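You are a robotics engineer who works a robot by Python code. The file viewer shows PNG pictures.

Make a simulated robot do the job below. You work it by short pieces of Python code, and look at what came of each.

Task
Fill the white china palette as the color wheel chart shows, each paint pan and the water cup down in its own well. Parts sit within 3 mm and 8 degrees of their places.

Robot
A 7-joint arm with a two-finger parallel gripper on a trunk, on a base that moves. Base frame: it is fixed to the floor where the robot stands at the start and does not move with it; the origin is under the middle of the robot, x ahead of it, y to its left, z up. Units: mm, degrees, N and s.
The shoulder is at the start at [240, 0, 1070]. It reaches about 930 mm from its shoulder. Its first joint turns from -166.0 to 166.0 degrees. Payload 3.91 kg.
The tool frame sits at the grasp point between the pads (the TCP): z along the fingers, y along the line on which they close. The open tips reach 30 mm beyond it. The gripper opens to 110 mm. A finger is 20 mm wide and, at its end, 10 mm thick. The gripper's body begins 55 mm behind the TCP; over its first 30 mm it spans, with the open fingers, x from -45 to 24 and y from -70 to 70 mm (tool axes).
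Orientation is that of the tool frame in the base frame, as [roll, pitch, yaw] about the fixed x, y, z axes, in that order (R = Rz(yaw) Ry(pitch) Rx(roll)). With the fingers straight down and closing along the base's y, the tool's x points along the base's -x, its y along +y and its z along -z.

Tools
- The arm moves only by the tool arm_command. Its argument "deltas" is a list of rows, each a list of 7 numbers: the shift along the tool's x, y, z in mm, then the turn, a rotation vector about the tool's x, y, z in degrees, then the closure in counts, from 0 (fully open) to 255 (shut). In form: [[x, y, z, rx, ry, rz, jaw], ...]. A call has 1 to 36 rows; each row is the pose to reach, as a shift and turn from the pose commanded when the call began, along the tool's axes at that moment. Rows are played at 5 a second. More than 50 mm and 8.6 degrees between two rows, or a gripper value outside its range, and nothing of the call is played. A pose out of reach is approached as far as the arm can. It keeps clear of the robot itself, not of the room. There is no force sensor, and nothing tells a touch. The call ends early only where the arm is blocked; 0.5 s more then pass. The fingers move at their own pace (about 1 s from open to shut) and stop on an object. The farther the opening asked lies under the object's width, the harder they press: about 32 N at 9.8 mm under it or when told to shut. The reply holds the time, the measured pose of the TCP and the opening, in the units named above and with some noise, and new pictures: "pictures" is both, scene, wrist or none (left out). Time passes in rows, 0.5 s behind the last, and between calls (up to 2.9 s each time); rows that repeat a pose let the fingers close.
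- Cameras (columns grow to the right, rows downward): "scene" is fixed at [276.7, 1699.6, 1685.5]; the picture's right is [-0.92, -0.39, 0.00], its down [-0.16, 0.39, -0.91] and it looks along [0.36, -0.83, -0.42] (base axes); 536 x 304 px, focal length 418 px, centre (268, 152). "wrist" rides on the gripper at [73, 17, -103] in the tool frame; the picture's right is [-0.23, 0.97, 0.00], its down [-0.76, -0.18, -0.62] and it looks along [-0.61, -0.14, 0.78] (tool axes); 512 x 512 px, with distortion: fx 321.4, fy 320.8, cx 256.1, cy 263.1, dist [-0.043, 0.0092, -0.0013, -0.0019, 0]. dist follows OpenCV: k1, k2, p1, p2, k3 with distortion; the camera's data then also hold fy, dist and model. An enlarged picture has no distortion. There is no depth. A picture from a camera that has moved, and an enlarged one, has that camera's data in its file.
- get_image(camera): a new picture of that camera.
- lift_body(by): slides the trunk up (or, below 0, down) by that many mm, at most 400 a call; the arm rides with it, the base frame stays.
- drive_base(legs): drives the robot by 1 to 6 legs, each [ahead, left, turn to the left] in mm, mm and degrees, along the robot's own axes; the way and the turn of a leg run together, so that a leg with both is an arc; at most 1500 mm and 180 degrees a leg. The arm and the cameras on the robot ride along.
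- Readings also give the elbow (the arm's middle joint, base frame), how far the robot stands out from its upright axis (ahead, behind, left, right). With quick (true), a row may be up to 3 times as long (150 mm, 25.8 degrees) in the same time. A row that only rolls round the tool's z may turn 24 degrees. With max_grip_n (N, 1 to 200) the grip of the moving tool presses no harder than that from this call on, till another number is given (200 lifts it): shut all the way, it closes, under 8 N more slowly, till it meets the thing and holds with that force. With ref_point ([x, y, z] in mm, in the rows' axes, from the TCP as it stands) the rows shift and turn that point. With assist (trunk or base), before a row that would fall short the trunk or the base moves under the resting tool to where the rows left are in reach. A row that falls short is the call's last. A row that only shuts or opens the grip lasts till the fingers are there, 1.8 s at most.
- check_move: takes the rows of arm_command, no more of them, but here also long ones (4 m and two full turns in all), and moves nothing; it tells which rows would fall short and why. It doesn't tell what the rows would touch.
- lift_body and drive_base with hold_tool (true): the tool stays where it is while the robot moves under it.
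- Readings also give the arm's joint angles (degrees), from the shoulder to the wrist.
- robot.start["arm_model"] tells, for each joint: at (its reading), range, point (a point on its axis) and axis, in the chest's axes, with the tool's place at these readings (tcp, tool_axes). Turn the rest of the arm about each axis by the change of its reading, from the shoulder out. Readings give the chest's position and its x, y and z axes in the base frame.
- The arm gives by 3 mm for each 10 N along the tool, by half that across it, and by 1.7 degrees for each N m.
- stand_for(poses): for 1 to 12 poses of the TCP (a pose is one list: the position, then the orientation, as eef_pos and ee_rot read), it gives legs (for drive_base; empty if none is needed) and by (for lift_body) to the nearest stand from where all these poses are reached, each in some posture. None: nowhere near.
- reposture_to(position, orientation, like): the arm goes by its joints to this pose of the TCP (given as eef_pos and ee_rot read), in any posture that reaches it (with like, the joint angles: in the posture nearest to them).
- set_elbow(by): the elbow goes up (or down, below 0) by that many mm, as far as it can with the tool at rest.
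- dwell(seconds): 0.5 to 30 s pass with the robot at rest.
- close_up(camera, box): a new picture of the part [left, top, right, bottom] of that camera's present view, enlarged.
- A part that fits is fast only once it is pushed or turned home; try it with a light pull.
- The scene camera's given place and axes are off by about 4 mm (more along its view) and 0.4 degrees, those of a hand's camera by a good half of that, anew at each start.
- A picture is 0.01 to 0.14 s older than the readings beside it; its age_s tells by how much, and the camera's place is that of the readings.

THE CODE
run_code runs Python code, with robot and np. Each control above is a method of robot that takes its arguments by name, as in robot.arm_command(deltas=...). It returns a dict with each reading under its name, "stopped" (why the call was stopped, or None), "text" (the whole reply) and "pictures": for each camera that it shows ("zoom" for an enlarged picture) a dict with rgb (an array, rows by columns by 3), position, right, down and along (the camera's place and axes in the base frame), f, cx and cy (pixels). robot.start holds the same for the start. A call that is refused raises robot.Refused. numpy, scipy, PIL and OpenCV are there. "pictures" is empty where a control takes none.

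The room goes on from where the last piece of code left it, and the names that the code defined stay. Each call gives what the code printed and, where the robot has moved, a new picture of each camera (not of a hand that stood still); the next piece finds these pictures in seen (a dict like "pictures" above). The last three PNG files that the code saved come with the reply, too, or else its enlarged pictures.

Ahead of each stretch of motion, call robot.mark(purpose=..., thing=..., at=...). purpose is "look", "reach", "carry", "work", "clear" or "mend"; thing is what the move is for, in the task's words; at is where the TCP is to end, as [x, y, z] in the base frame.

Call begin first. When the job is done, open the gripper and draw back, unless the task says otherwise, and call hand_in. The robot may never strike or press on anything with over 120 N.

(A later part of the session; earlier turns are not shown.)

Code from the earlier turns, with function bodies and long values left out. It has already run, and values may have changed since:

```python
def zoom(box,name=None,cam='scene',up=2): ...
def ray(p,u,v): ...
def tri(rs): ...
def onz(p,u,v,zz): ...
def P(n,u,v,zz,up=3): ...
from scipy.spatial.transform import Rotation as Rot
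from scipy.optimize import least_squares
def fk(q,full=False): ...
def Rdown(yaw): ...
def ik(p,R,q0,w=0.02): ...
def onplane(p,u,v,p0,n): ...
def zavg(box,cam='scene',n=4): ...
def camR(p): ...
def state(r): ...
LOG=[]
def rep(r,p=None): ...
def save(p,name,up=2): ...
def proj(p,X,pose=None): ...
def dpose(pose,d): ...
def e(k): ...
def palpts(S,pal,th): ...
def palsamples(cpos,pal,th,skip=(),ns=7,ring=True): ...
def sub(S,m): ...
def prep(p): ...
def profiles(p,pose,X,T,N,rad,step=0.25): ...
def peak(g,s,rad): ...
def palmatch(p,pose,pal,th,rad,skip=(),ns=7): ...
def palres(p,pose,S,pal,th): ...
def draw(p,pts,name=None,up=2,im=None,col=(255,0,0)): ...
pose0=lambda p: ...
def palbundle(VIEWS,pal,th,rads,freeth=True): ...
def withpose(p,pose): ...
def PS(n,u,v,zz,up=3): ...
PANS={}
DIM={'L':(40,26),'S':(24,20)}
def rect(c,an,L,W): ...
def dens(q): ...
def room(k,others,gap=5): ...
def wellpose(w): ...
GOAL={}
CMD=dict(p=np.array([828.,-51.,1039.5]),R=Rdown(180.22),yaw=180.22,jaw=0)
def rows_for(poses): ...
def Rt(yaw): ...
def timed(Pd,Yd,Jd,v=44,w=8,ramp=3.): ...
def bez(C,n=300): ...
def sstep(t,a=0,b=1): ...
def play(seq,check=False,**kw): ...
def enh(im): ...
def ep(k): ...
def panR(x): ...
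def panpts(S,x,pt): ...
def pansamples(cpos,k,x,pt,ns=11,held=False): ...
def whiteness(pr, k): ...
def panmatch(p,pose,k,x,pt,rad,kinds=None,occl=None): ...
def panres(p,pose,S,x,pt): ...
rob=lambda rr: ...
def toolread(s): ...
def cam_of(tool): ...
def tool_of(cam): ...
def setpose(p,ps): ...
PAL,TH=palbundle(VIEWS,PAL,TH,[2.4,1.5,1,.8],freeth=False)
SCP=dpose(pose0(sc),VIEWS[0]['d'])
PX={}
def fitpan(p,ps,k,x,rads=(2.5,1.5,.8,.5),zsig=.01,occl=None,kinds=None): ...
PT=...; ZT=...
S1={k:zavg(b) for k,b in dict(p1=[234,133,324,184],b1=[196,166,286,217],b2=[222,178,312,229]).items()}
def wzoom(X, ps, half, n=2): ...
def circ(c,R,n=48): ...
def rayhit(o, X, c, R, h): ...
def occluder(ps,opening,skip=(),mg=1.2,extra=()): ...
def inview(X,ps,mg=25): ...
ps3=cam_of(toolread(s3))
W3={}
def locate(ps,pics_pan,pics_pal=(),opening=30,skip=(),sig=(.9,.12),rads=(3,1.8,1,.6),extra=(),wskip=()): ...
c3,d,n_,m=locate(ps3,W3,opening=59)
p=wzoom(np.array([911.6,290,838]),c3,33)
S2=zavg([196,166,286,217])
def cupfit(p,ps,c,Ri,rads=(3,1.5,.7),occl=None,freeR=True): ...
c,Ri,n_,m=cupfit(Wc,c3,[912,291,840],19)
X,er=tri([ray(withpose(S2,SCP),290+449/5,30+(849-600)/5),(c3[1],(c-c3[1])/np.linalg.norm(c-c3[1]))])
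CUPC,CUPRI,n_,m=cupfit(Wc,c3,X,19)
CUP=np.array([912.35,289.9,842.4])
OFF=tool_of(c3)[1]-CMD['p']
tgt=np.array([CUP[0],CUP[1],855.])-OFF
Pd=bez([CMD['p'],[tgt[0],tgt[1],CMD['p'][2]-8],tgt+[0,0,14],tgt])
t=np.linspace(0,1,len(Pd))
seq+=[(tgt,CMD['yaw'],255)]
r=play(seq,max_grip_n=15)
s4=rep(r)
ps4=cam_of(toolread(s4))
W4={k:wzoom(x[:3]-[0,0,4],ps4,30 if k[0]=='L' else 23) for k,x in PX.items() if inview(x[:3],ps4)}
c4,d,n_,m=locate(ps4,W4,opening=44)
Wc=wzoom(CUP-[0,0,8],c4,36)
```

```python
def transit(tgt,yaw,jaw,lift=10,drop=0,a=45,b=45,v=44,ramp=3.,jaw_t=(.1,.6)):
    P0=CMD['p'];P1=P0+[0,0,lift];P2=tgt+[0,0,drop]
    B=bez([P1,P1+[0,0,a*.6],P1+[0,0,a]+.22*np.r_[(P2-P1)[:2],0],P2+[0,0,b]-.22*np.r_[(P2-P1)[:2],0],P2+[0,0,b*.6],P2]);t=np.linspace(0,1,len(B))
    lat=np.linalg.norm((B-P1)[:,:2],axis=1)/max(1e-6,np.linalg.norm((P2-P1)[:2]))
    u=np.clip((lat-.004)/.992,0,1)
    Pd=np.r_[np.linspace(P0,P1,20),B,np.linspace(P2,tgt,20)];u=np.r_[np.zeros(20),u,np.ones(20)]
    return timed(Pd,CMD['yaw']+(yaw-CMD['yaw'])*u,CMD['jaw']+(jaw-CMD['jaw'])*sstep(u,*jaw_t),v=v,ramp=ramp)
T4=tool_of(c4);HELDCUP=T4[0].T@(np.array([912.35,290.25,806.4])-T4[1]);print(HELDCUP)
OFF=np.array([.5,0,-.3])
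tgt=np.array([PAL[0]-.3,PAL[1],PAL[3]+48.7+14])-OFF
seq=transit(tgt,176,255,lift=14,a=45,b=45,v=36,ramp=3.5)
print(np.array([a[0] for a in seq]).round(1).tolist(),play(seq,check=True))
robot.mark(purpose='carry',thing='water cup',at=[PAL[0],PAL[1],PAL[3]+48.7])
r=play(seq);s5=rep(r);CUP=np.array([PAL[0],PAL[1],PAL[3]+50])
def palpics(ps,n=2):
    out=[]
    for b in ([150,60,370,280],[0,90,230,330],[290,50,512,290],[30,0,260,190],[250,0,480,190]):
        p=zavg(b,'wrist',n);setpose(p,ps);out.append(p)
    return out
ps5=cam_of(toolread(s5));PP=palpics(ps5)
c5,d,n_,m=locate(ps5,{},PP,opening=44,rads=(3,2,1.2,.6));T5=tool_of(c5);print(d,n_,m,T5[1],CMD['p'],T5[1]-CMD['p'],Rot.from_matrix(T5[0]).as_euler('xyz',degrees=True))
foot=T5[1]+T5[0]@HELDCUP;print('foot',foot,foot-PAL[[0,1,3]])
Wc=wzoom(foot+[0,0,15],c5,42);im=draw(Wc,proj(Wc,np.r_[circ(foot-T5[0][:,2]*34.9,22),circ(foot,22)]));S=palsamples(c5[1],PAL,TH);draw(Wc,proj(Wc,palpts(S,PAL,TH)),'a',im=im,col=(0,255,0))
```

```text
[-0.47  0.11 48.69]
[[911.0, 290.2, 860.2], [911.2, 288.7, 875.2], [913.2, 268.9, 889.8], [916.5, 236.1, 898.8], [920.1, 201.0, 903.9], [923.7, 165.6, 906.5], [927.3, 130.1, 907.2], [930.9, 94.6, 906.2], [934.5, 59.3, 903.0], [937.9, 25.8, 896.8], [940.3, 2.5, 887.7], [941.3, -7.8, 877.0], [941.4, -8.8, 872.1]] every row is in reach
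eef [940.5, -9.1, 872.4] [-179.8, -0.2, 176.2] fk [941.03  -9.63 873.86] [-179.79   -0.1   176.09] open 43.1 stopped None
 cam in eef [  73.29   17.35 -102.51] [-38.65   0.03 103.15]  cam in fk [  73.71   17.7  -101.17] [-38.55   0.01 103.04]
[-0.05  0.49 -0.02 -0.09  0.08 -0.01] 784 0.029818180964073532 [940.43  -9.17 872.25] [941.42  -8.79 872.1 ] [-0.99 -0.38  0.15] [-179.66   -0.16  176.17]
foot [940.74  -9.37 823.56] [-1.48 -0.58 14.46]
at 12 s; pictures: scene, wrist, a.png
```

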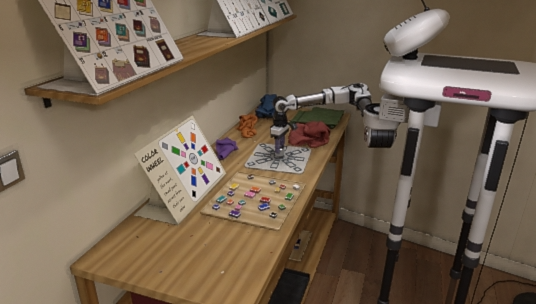

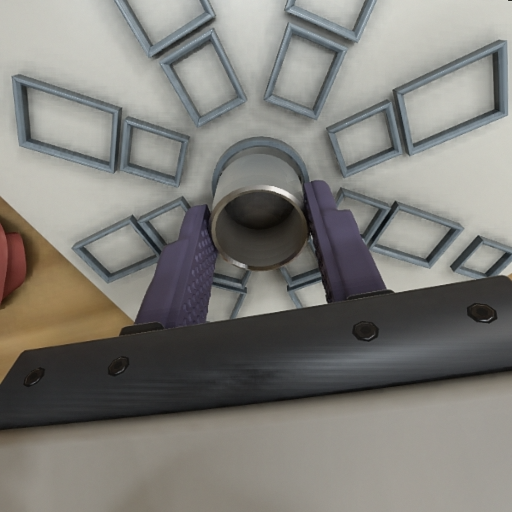

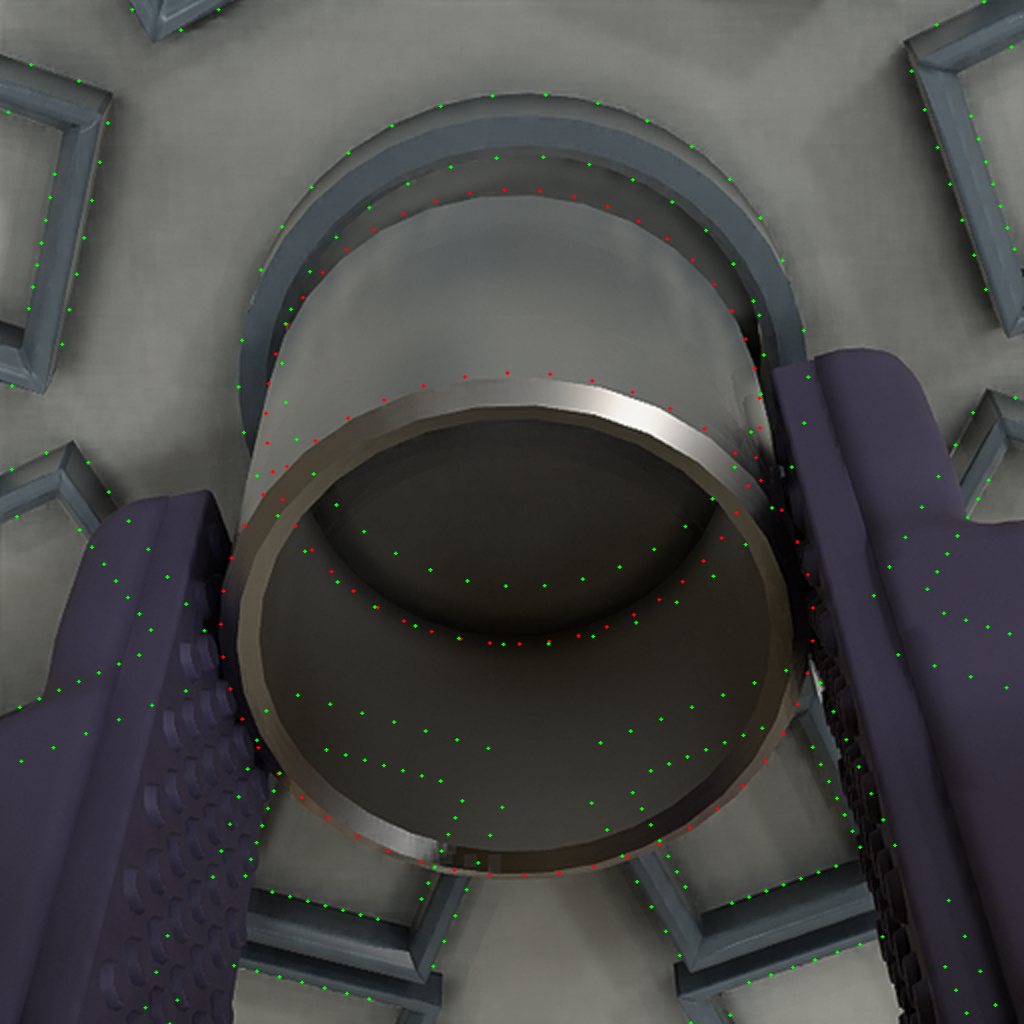

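```python
P0=CMD['p'].copy();dl=np.array([1.35,.55,-14.2])
seq=[(P0+[dl[0],dl[1],-3],176,255),(P0+[dl[0],dl[1],-8],176,255),(P0+[dl[0],dl[1],-12.2],176,255),(P0+dl,176,255)]
r=play(seq);s6=rep(r)
ps6=cam_of(toolread(s6));PP=palpics(ps6)
c6,d,n_,m=locate(ps6,{},PP,opening=44,rads=(3,2,1.2,.6));T6=tool_of(c6);print(d,n_,m,T6[1],CMD['p'],T6[1]-CMD['p'],Rot.from_matrix(T6[0]).as_euler('xyz',degrees=True))
foot=T6[1]+T6[0]@HELDCUP;print('foot',foot,foot-PAL[[0,1,3]])
Wc=wzoom(foot+[0,0,15],c6,42);im=draw(Wc,proj(Wc,np.r_[circ(foot-T6[0][:,2]*34.9,22),circ(foot,22)]));S=palsamples(c6[1],PAL,TH);draw(Wc,proj(Wc,palpts(S,PAL,TH)),'a',im=im,col=(0,255,0))
```

```text
eef [942.3, -7.9, 858.1] [-179.8, -0.3, 176.2] fk [942.85  -8.26 859.33] [-179.82   -0.22  176.17] open 43.1 stopped None
 cam in eef [  72.74   16.89 -102.88] [-38.64   0.12 103.15]  cam in fk [  73.18   17.22 -101.74] [-38.57   0.08 103.12]
[ 0.09  0.55 -0.03 -0.19  0.02 -0.04] 672 0.02796072459292414 [942.73  -8.3  858.21] [942.77  -8.24 857.9 ] [-0.04 -0.05  0.31] [-179.63   -0.2   176.16]
foot [943.01  -8.51 809.52] [0.79 0.28 0.42]
at 13 s; pictures: scene, wrist, a.png
```

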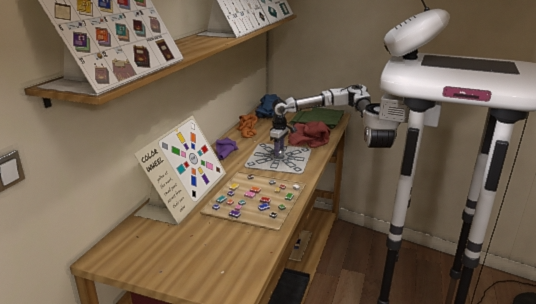

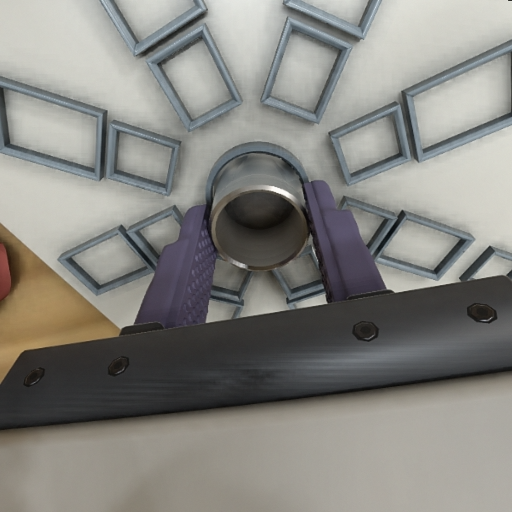

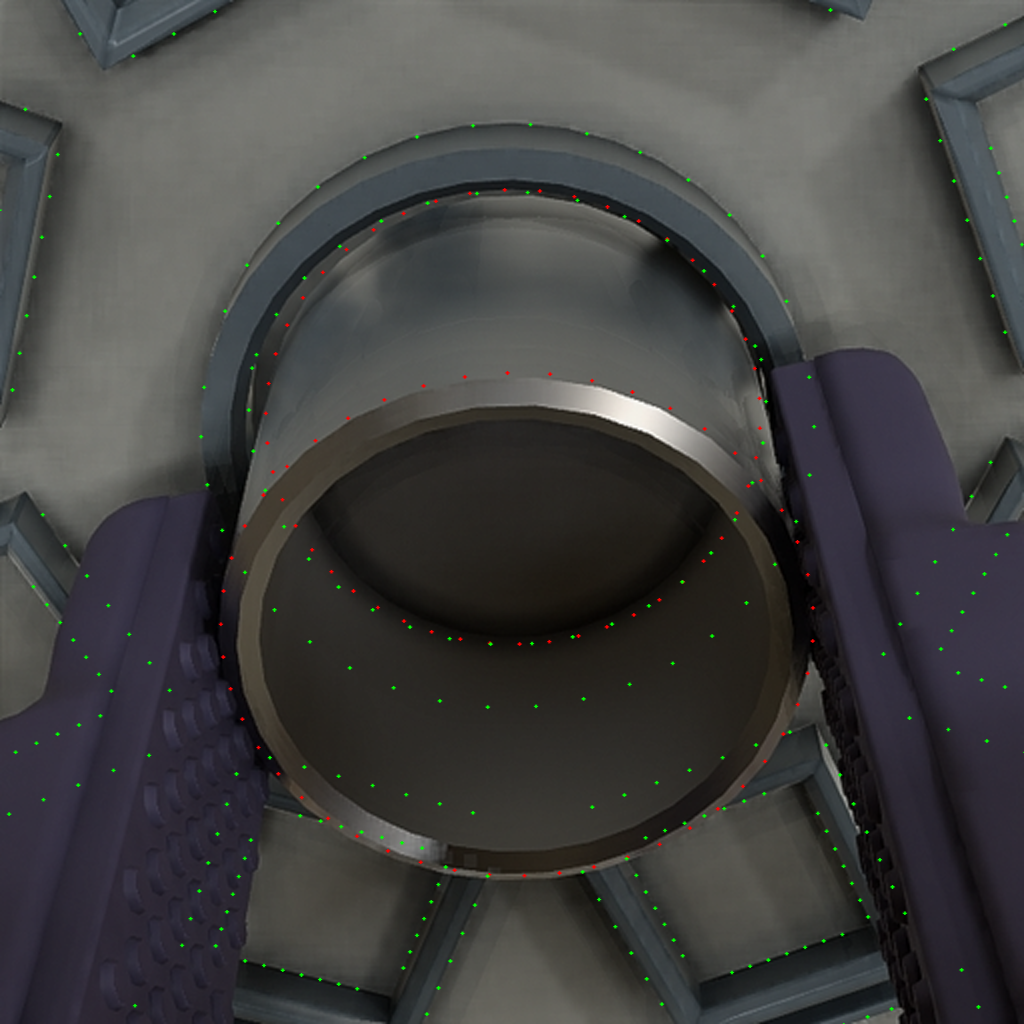

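```python
CUP=np.array([PAL[0]+.8,PAL[1]+.3,PAL[3]+36])
def jaw_of(op): return int(round(255*(1-op/110.)))
OPEN={'S':28.5,'L':34.}
def simpath(seq):
    Pn=np.array([CMD['p']]+[a[0] for a in seq]+[seq[-1][0]]*3);tt=np.arange(0,len(Pn)-1,.1)
    Q=np.stack([np.interp(tt,np.arange(len(Pn)),Pn[:,i]) for i in range(3)],1);O=Q.copy()
    for i in range(1,len(Q)):O[i]=O[i-1]+(Q[i]-O[i-1])*(1-np.exp(-.02/.14))
    return np.r_[Q,O]
def cupclear(seq,below):
    Q=simpath(seq);dh=np.linalg.norm(Q[:,:2]-CUP[:2],axis=1);m=dh<52
    return (Q[m,2]-below-CUP[2]).min() if m.any() else 99
def route(tgt,yaw,jaw,below,lift=12,drop=14,a=35,b=35,fromcup=False,**kw):
    near0=np.linalg.norm(CMD['p'][:2]-CUP[:2])<np.linalg.norm(tgt[:2]-CUP[:2])
    for i in range(14):
        seq=transit(tgt,yaw,jaw,lift=lift,drop=drop,a=a,b=b,**kw)
        if fromcup or cupclear(seq,below)>10: break
        if near0: a+=5;lift+=3
        else: b+=5;drop+=3
    else: raise RuntimeError('no clear route')
    return seq
def eul(R): return Rot.from_matrix(R).as_euler('xyz',degrees=True)
def yawof(R): return np.degrees(np.arctan2(R[1,0],R[0,0]))
def wrap(a,per=180): return (a+per/2)%per-per/2
HIST=[]
def quiet(r):
    import io,contextlib
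    with contextlib.redirect_stdout(io.StringIO()): s=rep(r)
    return s
def note(tag,T,s):
    off=T[1]-CMD['p'];dy=wrap(yawof(T[0])-CMD['yaw'],360)
    HIST.append(dict(tag=tag,cmd=CMD['p'].copy(),yaw=CMD['yaw'],off=off,dyaw=dy,R=T[0],q=s['joint angles'],fk=s['fk'],eef=s['eef_pos']))
    print(' ',tag,'tool-cmd',off,'dyaw %.2f'%dy,'tilt',eul(T[0])[:2],'open',s['opening'],'q',s['joint angles'])
ST={}
def reach(k,yaw,release=None,**kw):
    x=PX[k];yaw=yaw+wrap(x[3]-yaw);tgt=np.array([x[0],x[1],ZT+30+13])-OFFT
    j=jaw_of(OPEN[k[0]])
    if release is not None:
        robot.mark(purpose='clear',thing=release[0],at=list(CMD['p']+[0,0,kw.get('lift',12)]))
        play([(CMD['p'].copy(),CMD['yaw'],jaw_of(release[1]))])
    if abs(j-CMD['jaw'])<8: j=CMD['jaw']
    seq=route(tgt,yaw,j,30,**kw)
    robot.mark(purpose='reach',thing=NAME(k),at=[x[0],x[1],ZT+24])
    r=play(seq);ST['r']=r;print('reach',k,len(seq),'rows, top z',round(max(a[0][2] for a in seq)),'t',r['time'])
    return look_pan(k,r)
NAME=lambda k:('large ' if k[0]=='L' else 'small ')+k[1:]+' paint pan'
PLACED=[]
def look_pan(k,r,name='a'):
    s=quiet(r);ps=cam_of(toolread(s));op=s['opening']
    near=sorted([o for o in PX if o not in PLACED and o!=k and o!='Swhite' and inview(PX[o][:3],ps,35)],key=lambda o:np.linalg.norm(PX[o][:2]-PX[k][:2]))[:4]
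    W={o:wzoom(PX[o][:3]-[0,0,4],ps,30 if o[0]=='L' else 24,1 if o!=k else 2) for o in [k]+near}
    c,d,n_,m=locate(ps,W,opening=op,rads=(4,2.5,1.2,.6))
    x1,S,m1=fitpan(W[k],c,k,PX[k],rads=(2,1.2,.6,.4),zsig=.01,occl=occluder(c,op,[k]))
    T=tool_of(c);print('  cam corr',d,n_,'%.3f'%m,'| pan moved',x1-PX[k],len(S['n']),'%.3f'%m1);note('hover-pick',T,s)
    ST.update(k=k,x=x1,T=T,ok=len(S['n'])>40 and m1<.09 and np.linalg.norm(x1[:2]-PX[k][:2])<2.5)
    S=pansamples(c[1],k,x1,PT);ST['im_pick']=draw(W[k],proj(W[k],panpts(S,x1,PT),c),name,up=1.3)
    return ST['ok']
OFFT=np.array([.8,.3,-.3])
ok=reach('Syellow',97,release=('water cup',57),lift=30,a=35,fromcup=True);print(ok)
save(zavg([234,133,324,184]),'b',2)
```

```text
reach Syellow 15 rows, top z 912 t 17.7
  cam corr [ 0.5  -0.48 -0.62 -0.02  0.03 -0.08] 367 0.067 | pan moved [-0.17 -0.14  0.    0.18] 88 0.029
  hover-pick tool-cmd [ 0.73 -0.21 -0.2 ] dyaw 0.15 tilt [-179.94    0.28] open 28.6 q [38.6, 105.7, -98.8, 125.2, -81.9, 74.2, -12.5]
True
at 18 s; pictures: scene, wrist, a.png, b.png
```

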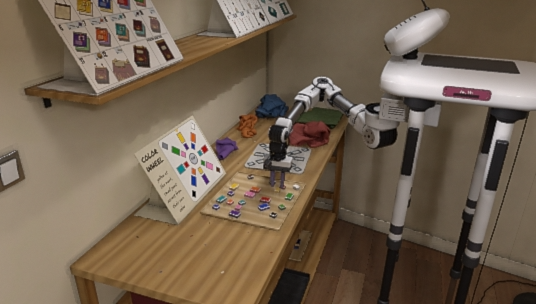

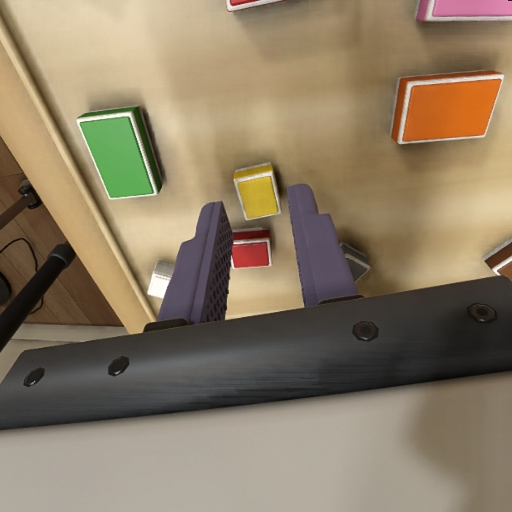

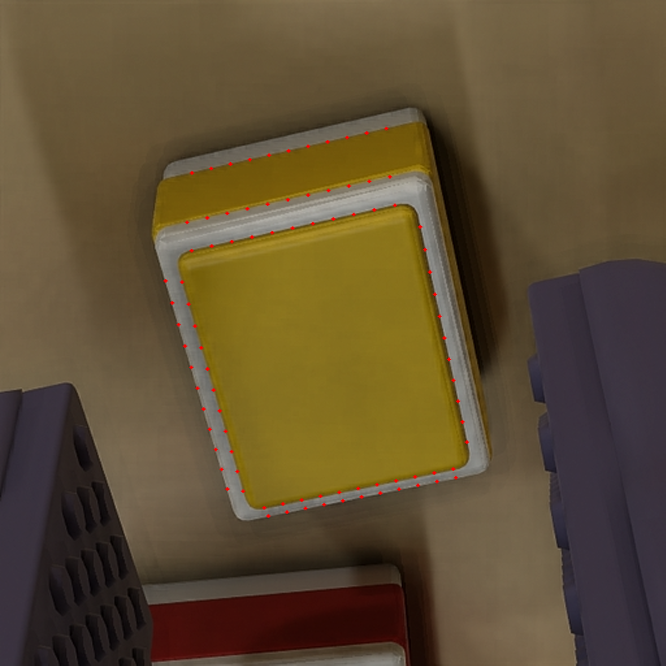

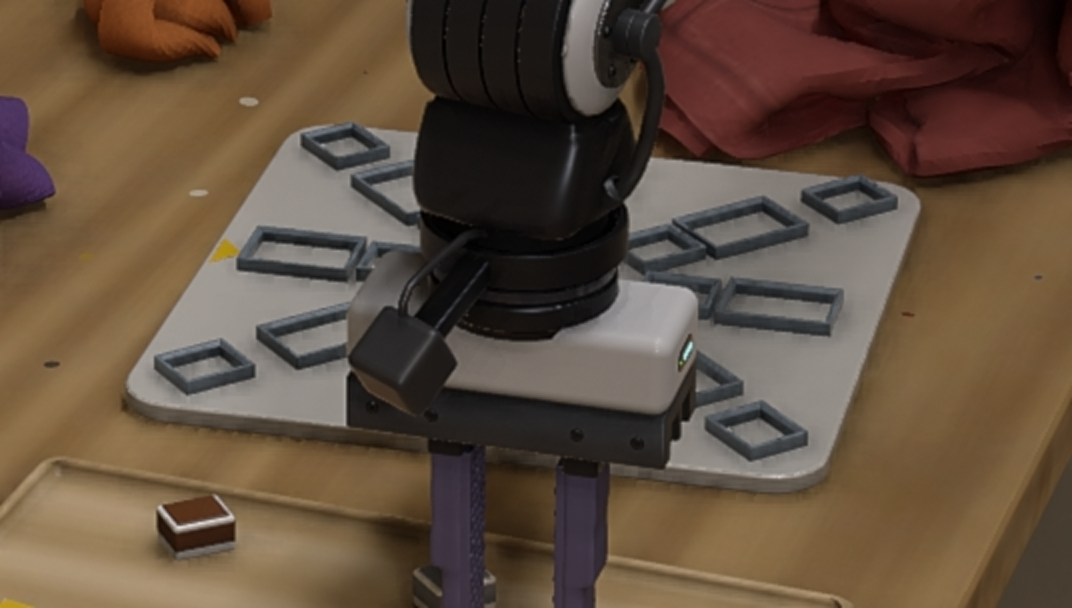

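```python
DEPTH=6.0
def grasp(k):
    x=ST['x'];T=ST['T'];P0=CMD['p'].copy();y0=CMD['yaw']
    tip=T[1]+T[0]@[0,0,27];dl=np.array([x[0]-tip[0],x[1]-tip[1],(ZT-DEPTH)-(T[1]+T[0]@[0,0,30])[2]]);dy=wrap(x[3]-yawof(T[0]))
    j=CMD['jaw'];seq=[(P0+dl*[a,a,b],y0+dy*a,j) for a,b in[(.7,.25),(1,.65),(1,.92),(1,1)]]+[(P0+dl,y0+dy,255)]
    robot.mark(purpose='reach',thing=NAME(k),at=[x[0],x[1],ZT+30-DEPTH])
    r=play(seq,max_grip_n=15);ST['r']=r;print('grasp',k,dl,round(dy,2),'opening',r['opening'],'t',r['time'])
    ST['ok']=abs(r['opening']-(DIM[k[0]][1]-1))<2 and not r['stopped']
    return ST['ok']
def heldfit(k,op,x0=None,name=None,n=2):
    # pan pose in a frame with the tool at the origin, pointing down
    Tn=(Rdown(0),np.zeros(3));c=cam_of(Tn)
    x=np.array([0,0,-(30-DEPTH),0,0,0.]) if x0 is None else x0
    p=wzoom(x[:3]-[0,0,4],c,27 if k[0]=='L' else 20,n)
    B=[(Tn[0]@[0,sy*(op/2+5),-12],Tn[0],np.array([10.5,5.3,42.3])) for sy in(-1,1)]+[(Tn[0]@[0,sy*(op/2+9),-24],Tn[0],np.array([11,9,32.])) for sy in(-1,1)]
    oc=lambda X:np.any([rayhit(c[1],X,*b) for b in B],0)
    x1,S,m=fitpan(p,c,k,x,rads=(2,1.2,.7,.4),zsig=.5,occl=oc)
    S2=pansamples(c[1],k,x1,PT);ST['im_held']=draw(p,proj(p,panpts(S2,x1,PT),c),name,up=1.3)
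    print('  held',x1,len(S['n']),'%.3f'%m);ST['hp']=p
    return x1,len(S['n']),m
print(grasp('Syellow'))
r=ST['r'];s=quiet(r);ps=cam_of(toolread(s))
W={o:wzoom(PX[o][:3]-[0,0,4],ps,30,1) for o in ['Lgreen','Lorange','Sred'] if inview(PX[o][:3],ps)}
c,d,n_,m=locate(ps,W,opening=20);note('grasp',tool_of(c),s)
hx=heldfit('Syellow',r['opening'],name='a')
print([l['joint angles'] for l in LOG[-6:]])
```

```text
grasp Syellow [ -0.09   0.5  -19.1 ] 0.03 opening 19.1 t 20.0
True
  grasp tool-cmd [-0.2  -0.72  0.27] dyaw 0.15 tilt [-179.93   -0.01] open 19.1 q [38.2, 104.3, -101.2, 125.3, -84.4, 72.7, -11.9]
  held [  0.42  -0.02 -23.94  -0.01  -0.44   0.2 ] 63 0.010
[[38.1, 101.6, -94.6, 110.1, -80.5, 81.9, -105.1], [37.0, 99.3, -97.9, 110.0, -83.7, 79.6, -104.2], [69.8, 98.4, -95.5, 103.0, -83.1, 83.0, -143.5], [69.2, 97.3, -96.8, 102.6, -84.3, 82.1, -143.4], [38.6, 105.7, -98.8, 125.2, -81.9, 74.2, -12.5], [38.2, 104.3, -101.2, 125.3, -84.4, 72.7, -11.9]]
at 20 s; pictures: scene, wrist, a.png
```

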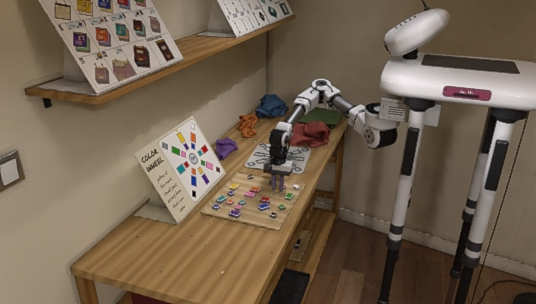

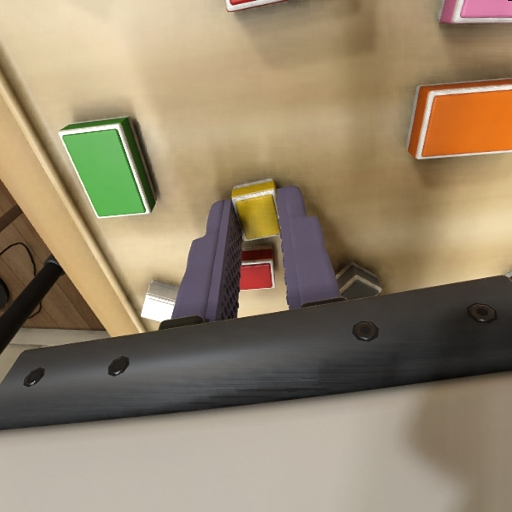

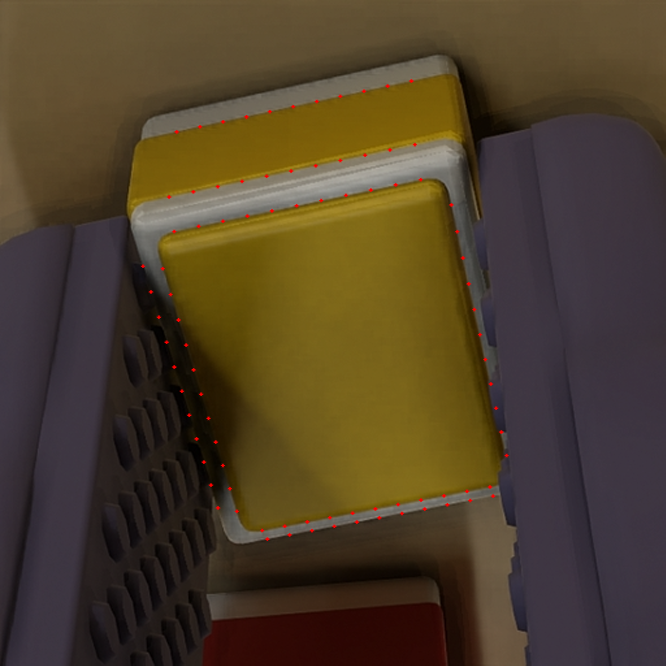

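```python
HP=13.7;OFFP=np.array([-.3,0,.1])
def carry(k,yaw,**kw):
    w=wellpose(GOAL[k]);yaw=yaw+wrap(w[2]-yaw)
    tgt=np.array([w[0],w[1],PAL[3]+5.7+5+HP+30-DEPTH])-OFFP
    seq=route(tgt,yaw-.15,255,30-DEPTH+HP,**kw)
    robot.mark(purpose='carry',thing=NAME(k),at=[w[0],w[1],PAL[3]+HP+30-DEPTH])
    r=play(seq);ST['r']=r;print('carry',k,len(seq),'rows, top z',round(max(a[0][2] for a in seq)),'t',r['time'])
    return look_well(k,r,'hover-place')
def look_well(k,r,tag,name='b'):
    s=quiet(r);ps=cam_of(toolread(s));op=s['opening'];w=wellpose(GOAL[k])
    hx,nh,mh=heldfit(k,op)
    def panworld(c):
        T=tool_of(c);Rn=T[0]@Rdown(0).T;R=Rn@panR(hx);top=T[1]+Rn@hx[:3];return top,R
    top,R=panworld(ps);PX[k]=np.array([*top,yawof(R)])
    PP=palpics(ps,1);pw=wzoom(np.array([w[0],w[1],PAL[3]+8]),ps,42,1);PP.append(pw)
    c,d,n_,m=locate(ps,{},PP,opening=op,rads=(3,2,1.2,.6))
    top,R=panworld(c);PX[k]=np.array([*top,yawof(R)]);bot=top-R[:,2]*HP
    err=np.array([bot[0]-w[0],bot[1]-w[1],bot[2]-PAL[3]]);ey=wrap(yawof(R)-w[2]);T=tool_of(c)
    print('  cam corr',d,n_,'%.3f'%m,'| pan-well',err,'yaw %.2f'%ey,'tilt %.2f'%np.degrees(np.arccos(R[2,2])));note(tag,T,s)
    im=draw(pw,[],up=1.3);S=palsamples(c[1],PAL,TH);X=palpts(S,PAL,TH);X=X[~occluder(c,op,mg=.1)(X+[0,0,.3])];ST['im_well']=draw(pw,proj(pw,X,c),name,up=1.3,im=im,col=(0,255,0))
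    ST.update(err=err,ey=ey,T=T,ok=n_>120 and m<.08 and nh>35 and mh<.06 and np.linalg.norm(d[:3])<3.2 and abs(op-(DIM[k[0]][1]-1))<2 and not r['stopped'])
    return ST['ok']
print(carry('Syellow',9))
save(zavg([234,133,324,184]),'c',2)
```

```text
carry Syellow 15 rows, top z 894 t 23.4
  held [  0.33   0.02 -24.1    0.3   -0.98   0.42] 65 0.017
  cam corr [-0.45 -1.14 -0.87  0.14 -0.01 -0.02] 510 0.047 | pan-well [ 0.49 -0.86  9.94] yaw 0.31 tilt 0.85
  hover-place tool-cmd [-0.11 -0.81 -0.56] dyaw 0.16 tilt [-179.8    -0.09] open 19.1 q [77.1, 105.2, -101.2, 113.3, -80.0, 73.9, 24.4]
True
at 23 s; pictures: scene, wrist, b.png, c.png
```

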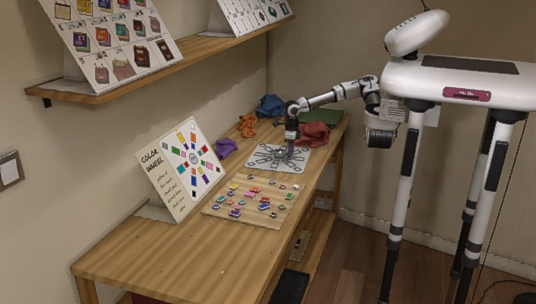

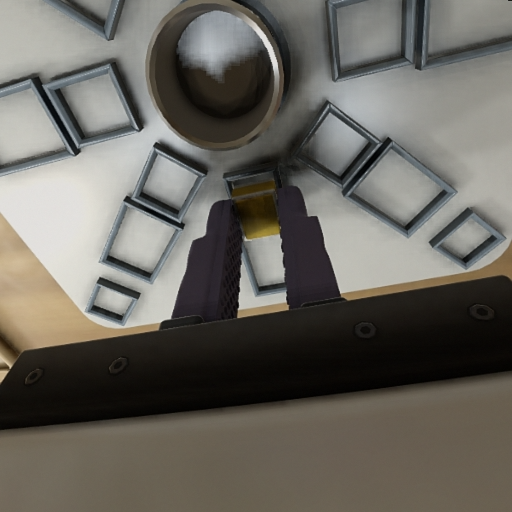

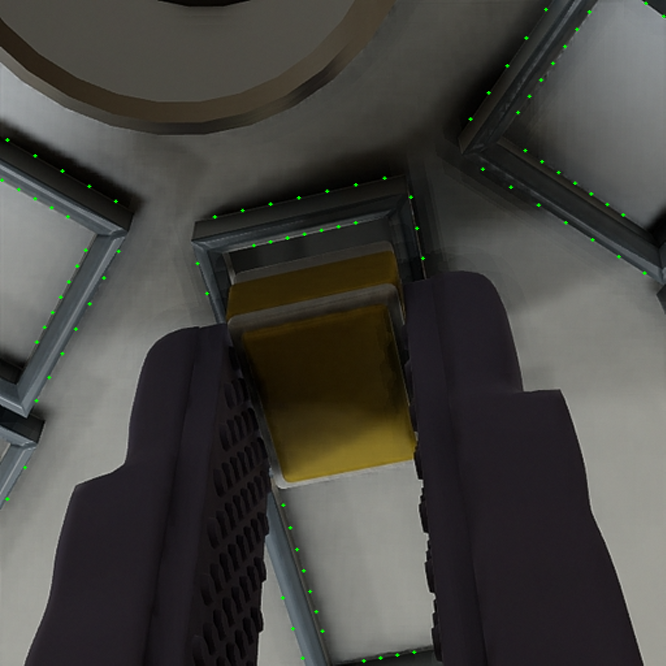

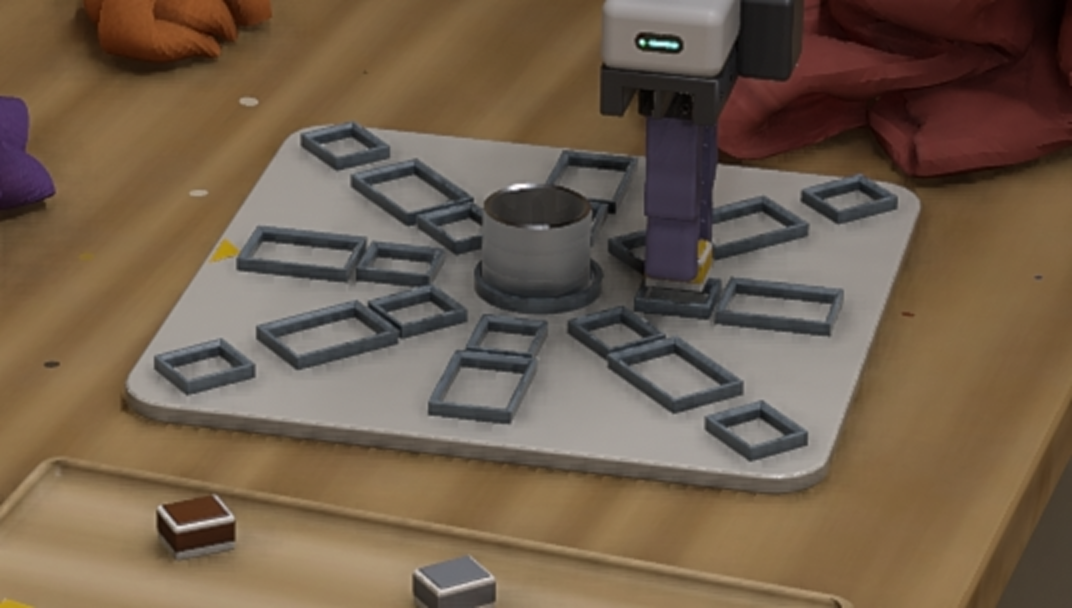

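```python
def heldfit(k,op,x0=None,name=None,n=3):
    Tn=(Rdown(0),np.zeros(3));c=cam_of(Tn)
    x=np.array([0,0,-(30-DEPTH),0,0,0.]) if x0 is None else x0.copy();xp=x.copy()
    p=wzoom(np.array([0,0,-(30-DEPTH)-4]),c,27 if k[0]=='L' else 20,n)
    p['raw']=p['rgb'];p['rgb']=enh(p['rgb'])
    B=[(Tn[0]@[0,sy*(op/2+5),-12],Tn[0],np.array([10.5,5.3,42.3])) for sy in(-1,1)]+[(Tn[0]@[0,sy*(op/2+9),-24],Tn[0],np.array([11,9,32.])) for sy in(-1,1)]
    oc=lambda X:np.any([rayhit(c[1],X,*b) for b in B],0)
    sc_=p['f']/np.linalg.norm(c[1]-x[:3])
    for radmm in (2,1.2,.7,.4):
        S=panmatch(p,c,k,x,PT,radmm*sc_,kinds=(['cake','sil'] if radmm>1.2 else None),occl=oc)
        if len(S['n'])<8: print('few edges held');return x,0,9
        x=least_squares(lambda y:np.r_[.4*rob(panres(p,c,S,y,PT)/(radmm*sc_*.2)),(y-xp)/[3,.2,.6,.15,.1,.7]],x).x
    m=np.median(np.abs(panres(p,c,S,x,PT)))/sc_
    S2=pansamples(c[1],k,x,PT);ST['im_held']=draw(p,proj(p,panpts(S2,x,PT),c),name,up=1.3)
    print('  held',x,len(S['n']),'%.3f'%m);ST['hp']=p
    return x,len(S['n']),m
def insert(k,gap=.3):
    err=ST['err'];P0=CMD['p'].copy();y0=CMD['yaw'];dl=-err+[0,0,gap];dy=-ST['ey']
    seq=[(P0+dl*[a,a,b],y0+dy*a,255) for a,b in[(1,.22),(1,.55),(1,.85),(1,1)]]
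    r=play(seq);ST['r']=r;print('insert',k,dl,'t',r['time'])
    ok=look_well(k,r,'down')
    e_=ST['err'];ST['ok']=ok and np.abs(e_[:2]).max()<1.3 and e_[2]<1.5 and abs(ST['ey'])<2
    return ST['ok']
print(look_well('Syellow',ST['r'],'hover-place'))
print(insert('Syellow'))
save(np.hstack([ST['im_held'],ST['im_well']]),'b',1)
save(zavg([234,133,324,184]),'c',2)
```

```text
held [  0.32  -0.04 -24.12  -0.02  -0.01   0.35] 68 0.017
  cam corr [-0.46 -1.14 -0.87  0.14 -0.02 -0.02] 516 0.047 | pan-well [ 0.47 -0.68  9.92] yaw -0.01 tilt 0.32
  hover-place tool-cmd [-0.12 -0.81 -0.56] dyaw 0.16 tilt [-179.81   -0.09] open 19.1 q [77.1, 105.2, -101.2, 113.3, -80.0, 73.9, 24.4]
True
insert Syellow [-0.47  0.68 -9.62] t 24.7
  held [  0.28  -0.06 -24.18  -0.02  -0.01   0.4 ] 67 0.020
  cam corr [-0.95 -0.98  0.28  0.15 -0.03  0.02] 443 0.051 | pan-well [-0.18  0.49  0.4 ] yaw 0.03 tilt 0.34
  down tool-cmd [-0.24 -0.23 -0.4 ] dyaw 0.19 tilt [-179.91   -0.07] open 19.1 q [76.7, 104.6, -102.3, 113.5, -81.1, 73.2, 24.9]
True
at 25 s; pictures: scene, wrist, b.png, c.png
```

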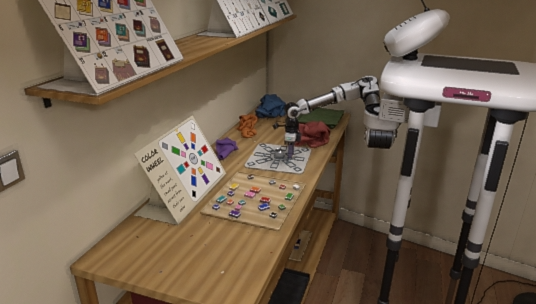

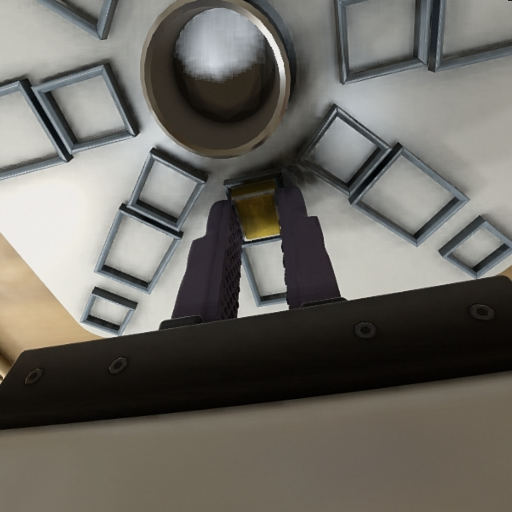

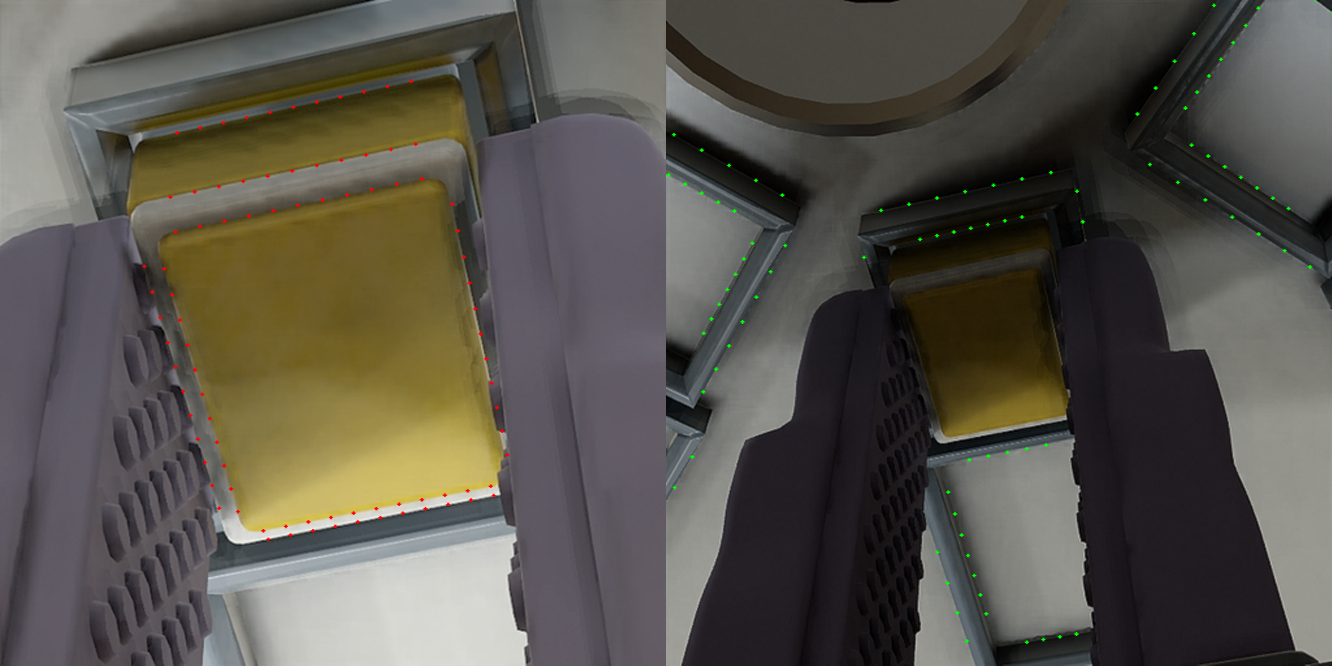

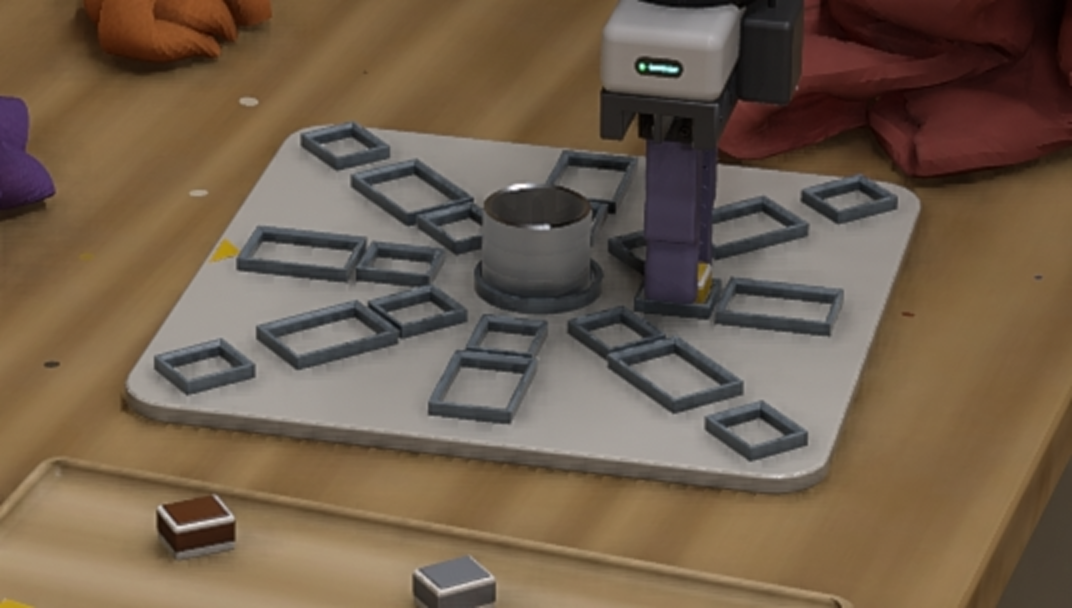

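```python
ORDER=['Sred','Spink','Steal','Sorange','Sblue','Spurple','Sgreen','Lyellow','Lorange','Lpink','Lblue','Lred','Lpurple','Lteal','Lgreen','Sgray','Swhite','Sbrown','Sblack']
def opts(a,lo,hi): return [a+180*i for i in range(-4,4) if lo<=a+180*i<=hi]
def plan(order,y0):
    best={y0:(0,[])}
    for k in order:
        for kind,a,lo,hi in(('pick',PX[k][3],-35,205),('place',wellpose(GOAL[k])[2],-85,170)):
            nb={}
            for y in opts(a,lo,hi):
                nb[y]=min((c+abs(y-yp)+3*max(0,abs(y-yp)-95)+(40 if kind=='pick' and PX[k][0]>975 and y<40 else 0),path+[y]) for yp,(c,path) in best.items())
            best=nb
    c,path=min(best.values());return c,{k:(round(path[2*i],1),round(path[2*i+1],1)) for i,k in enumerate(order)}
c_,YAW=plan(ORDER,CMD['yaw']);print(c_,YAW)
left=list(ORDER)
for k in ORDER:
    PANS[k]=PX[k][[0,1,3]]
for k in ORDER:
    print(k,room(k,left,gap=4.25)[:1],end='; ');left.remove(k)
def finish(k):
    w=wellpose(GOAL[k]);PX[k]=np.array([w[0],w[1],PAL[3]+HP,w[2]]);PLACED.append(k);return (NAME(k),OPEN[k[0]])
OFFT=np.array([.2,-.3,-.1])
print(reach('Sred',YAW['Sred'][0],release=finish('Syellow')))
```

```text
1668.9078299618827 {'Sred': (np.float64(-0.2), np.float64(99.1)), 'Spink': (np.float64(91.6), np.float64(54.1)), 'Steal': (np.float64(61.1), np.float64(99.1)), 'Sorange': (np.float64(81.4), np.float64(-35.9)), 'Sblue': (np.float64(-11.8), np.float64(-35.9)), 'Spurple': (np.float64(-11.9), np.float64(9.1)), 'Sgreen': (np.float64(-34.0), np.float64(54.1)), 'Lyellow': (np.float64(82.9), np.float64(9.1)), 'Lorange': (np.float64(-0.8), np.float64(-35.9)), 'Lpink': (np.float64(-4.6), np.float64(54.1)), 'Lblue': (np.float64(53.9), np.float64(-35.9)), 'Lred': (np.float64(3.7), np.float64(-80.9)), 'Lpurple': (np.float64(-6.3), np.float64(9.1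)), 'Lteal': (np.float64(78.9), np.float64(99.1)), 'Lgreen': (np.float64(89.7), np.float64(54.1)), 'Sgray': (np.float64(51.8), np.float64(54.1)), 'Swhite': (np.float64(-28.8), np.float64(-35.9)), 'Sbrown': (np.float64(46.5), np.float64(54.1)), 'Sblack': (np.float64(-6.8), np.float64(-35.9))}
Sred [(np.float64(29.3), 'Swhite')]; Spink [(np.float64(13.1), 'Sorange')]; Steal [(np.float64(10.8), 'Sorange')]; Sorange [(np.float64(4.2), 'Lteal')]; Sblue [(np.float64(10.1), 'Lteal')]; Spurple [(np.float64(7.0), 'Lyellow')]; Sgreen [(np.float64(19.9), 'Lblue')]; Lyellow [(np.float64(41.0), 'Lpink')]; Lorange [(np.float64(2.9), 'Lpink')]; Lpink [(np.float64(43.7), 'Lred')]; Lblue [(np.float64(12.0), 'Lred')]; Lred [(np.float64(58.8), 'Lgreen')]; Lpurple [(np.float64(84.0), 'Lteal')]; Lteal [(np.float64(191.8), 'Sbrown')]; Lgreen [(np.float64(57.7), 'Swhite')]; Sgray [(np.float64(63.8), 'Sbrown')]; Swhite [(np.float64(181.1), 'Sbrown')]; Sbrown [(np.float64(273.3), 'Sblack')]; Sblack []; reach Sred 11 rows, top z 899 t 28.1
  cam corr [ 0.55 -0.82  0.09  0.04  0.01  0.13] 245 0.072 | pan moved [-0.01  0.02  0.    0.17] 88 0.041
  hover-pick tool-cmd [ 0.49 -0.24 -0.45] dyaw 0.25 tilt [179.97   0.05] open 28.1 q [45.0, 107.6, -98.7, 128.9, -81.3, 72.5, 81.5]
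True
at 28 s; pictures: scene, wrist, a.png
```

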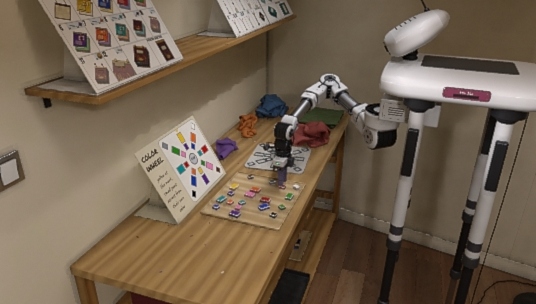

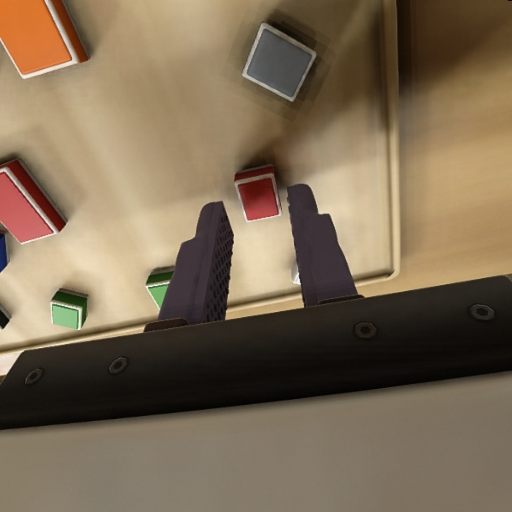

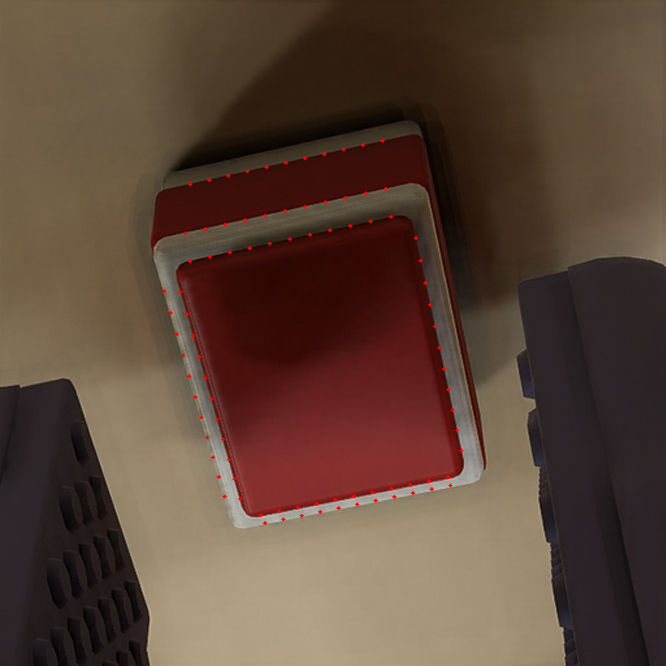

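```python
ORDER=['Sred','Spink','Steal','Sorange','Sblue','Sgreen','Spurple','Lyellow','Lorange','Lpink','Lblue','Lred','Lpurple','Lteal','Lgreen','Sgray','Swhite','Sbrown','Sblack']
c_,YAW=plan(ORDER,CMD['yaw']);print(c_,{k:tuple(map(float,v)) for k,v in YAW.items()})
def insert(k,gap=.25):
    err=ST['err'].copy();P0=CMD['p'].copy();y0=CMD['yaw']
    dn=[h['off'] for h in HIST if h['tag']=='down'];mean=np.mean(dn+[np.array([-.04,-.05,0])],0)
    err[:2]+=.5*(mean-HIST[-1]['off'])[:2]
    dl=-err+[0,0,gap];dy=-ST['ey']
    seq=[(P0+dl*[a,a,b],y0+dy*a,255) for a,b in[(1,.22),(1,.55),(1,.85),(1,1)]]
    r=play(seq);ST['r']=r;print('insert',k,dl,'t',r['time'])
    ok=look_well(k,r,'down')
    e_=ST['err'];ST['ok']=ok and np.abs(e_[:2]).max()<1.3 and e_[2]<1.5 and abs(ST['ey'])<2
    return ST['ok']
def put(k):
    ok=ST['ok'] and ST['k']==k and grasp(k) and carry(k,YAW[k][1]) and np.abs(ST['err'][:2]).max()<3 and insert(k)
    save(np.hstack([ST['im_held'],ST['im_well']]),'b',1);print('PUT',k,ok);return ok
put('Sred')
save(zavg([234,133,324,184],n=2),'c',2)
```

```text
1548.1155573272845 {'Sred': (-0.2, 99.1), 'Spink': (91.6, 54.1), 'Steal': (61.1, 99.1), 'Sorange': (81.4, 144.1), 'Sblue': (168.2, 144.1), 'Sgreen': (146.0, 54.1), 'Spurple': (-11.9, 9.1), 'Lyellow': (82.9, 9.1), 'Lorange': (-0.8, -35.9), 'Lpink': (-4.6, 54.1), 'Lblue': (53.9, -35.9), 'Lred': (3.7, -80.9), 'Lpurple': (-6.3, 9.1), 'Lteal': (78.9, 99.1), 'Lgreen': (89.7, 54.1), 'Sgray': (51.8, 54.1), 'Swhite': (-28.8, -35.9), 'Sbrown': (46.5, 54.1), 'Sblack': (-6.8, -35.9)}
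grasp Sred [ -0.27  -0.03 -18.65] -0.08 opening 19.1 t 30.3
carry Sred 17 rows, top z 894 t 34.1
  held [  0.8   -0.07 -24.     0.04   0.     0.09] 65 0.024
  cam corr [ 1.07 -0.19  0.3  -0.03  0.17 -0.04] 434 0.034 | pan-well [0.45 0.67 9.66] yaw -0.15 tilt 0.34
  hover-place tool-cmd [ 0.4  -0.04 -0.93] dyaw -0.04 tilt [-179.7     0.07] open 19.1 q [65.7, 97.8, -96.6, 107.7, -84.5, 81.5, -57.5]
insert Sred [-0.18 -0.62 -9.41] t 35.1
  held [  0.81  -0.07 -23.98   0.04   0.     0.13] 67 0.020
  cam corr [ 0.79  0.15 -0.33  0.03  0.13  0.03] 330 0.031 | pan-well [ 0.2  -0.07  0.41] yaw -0.21 tilt 0.30
  down tool-cmd [ 0.31 -0.2  -0.79] dyaw -0.25 tilt [-179.73    0.  ] open 19.1 q [65.7, 97.2, -97.5, 107.7, -85.3, 80.8, -57.5]
PUT Sred True
at 35 s; pictures: scene, wrist, b.png, c.png
```

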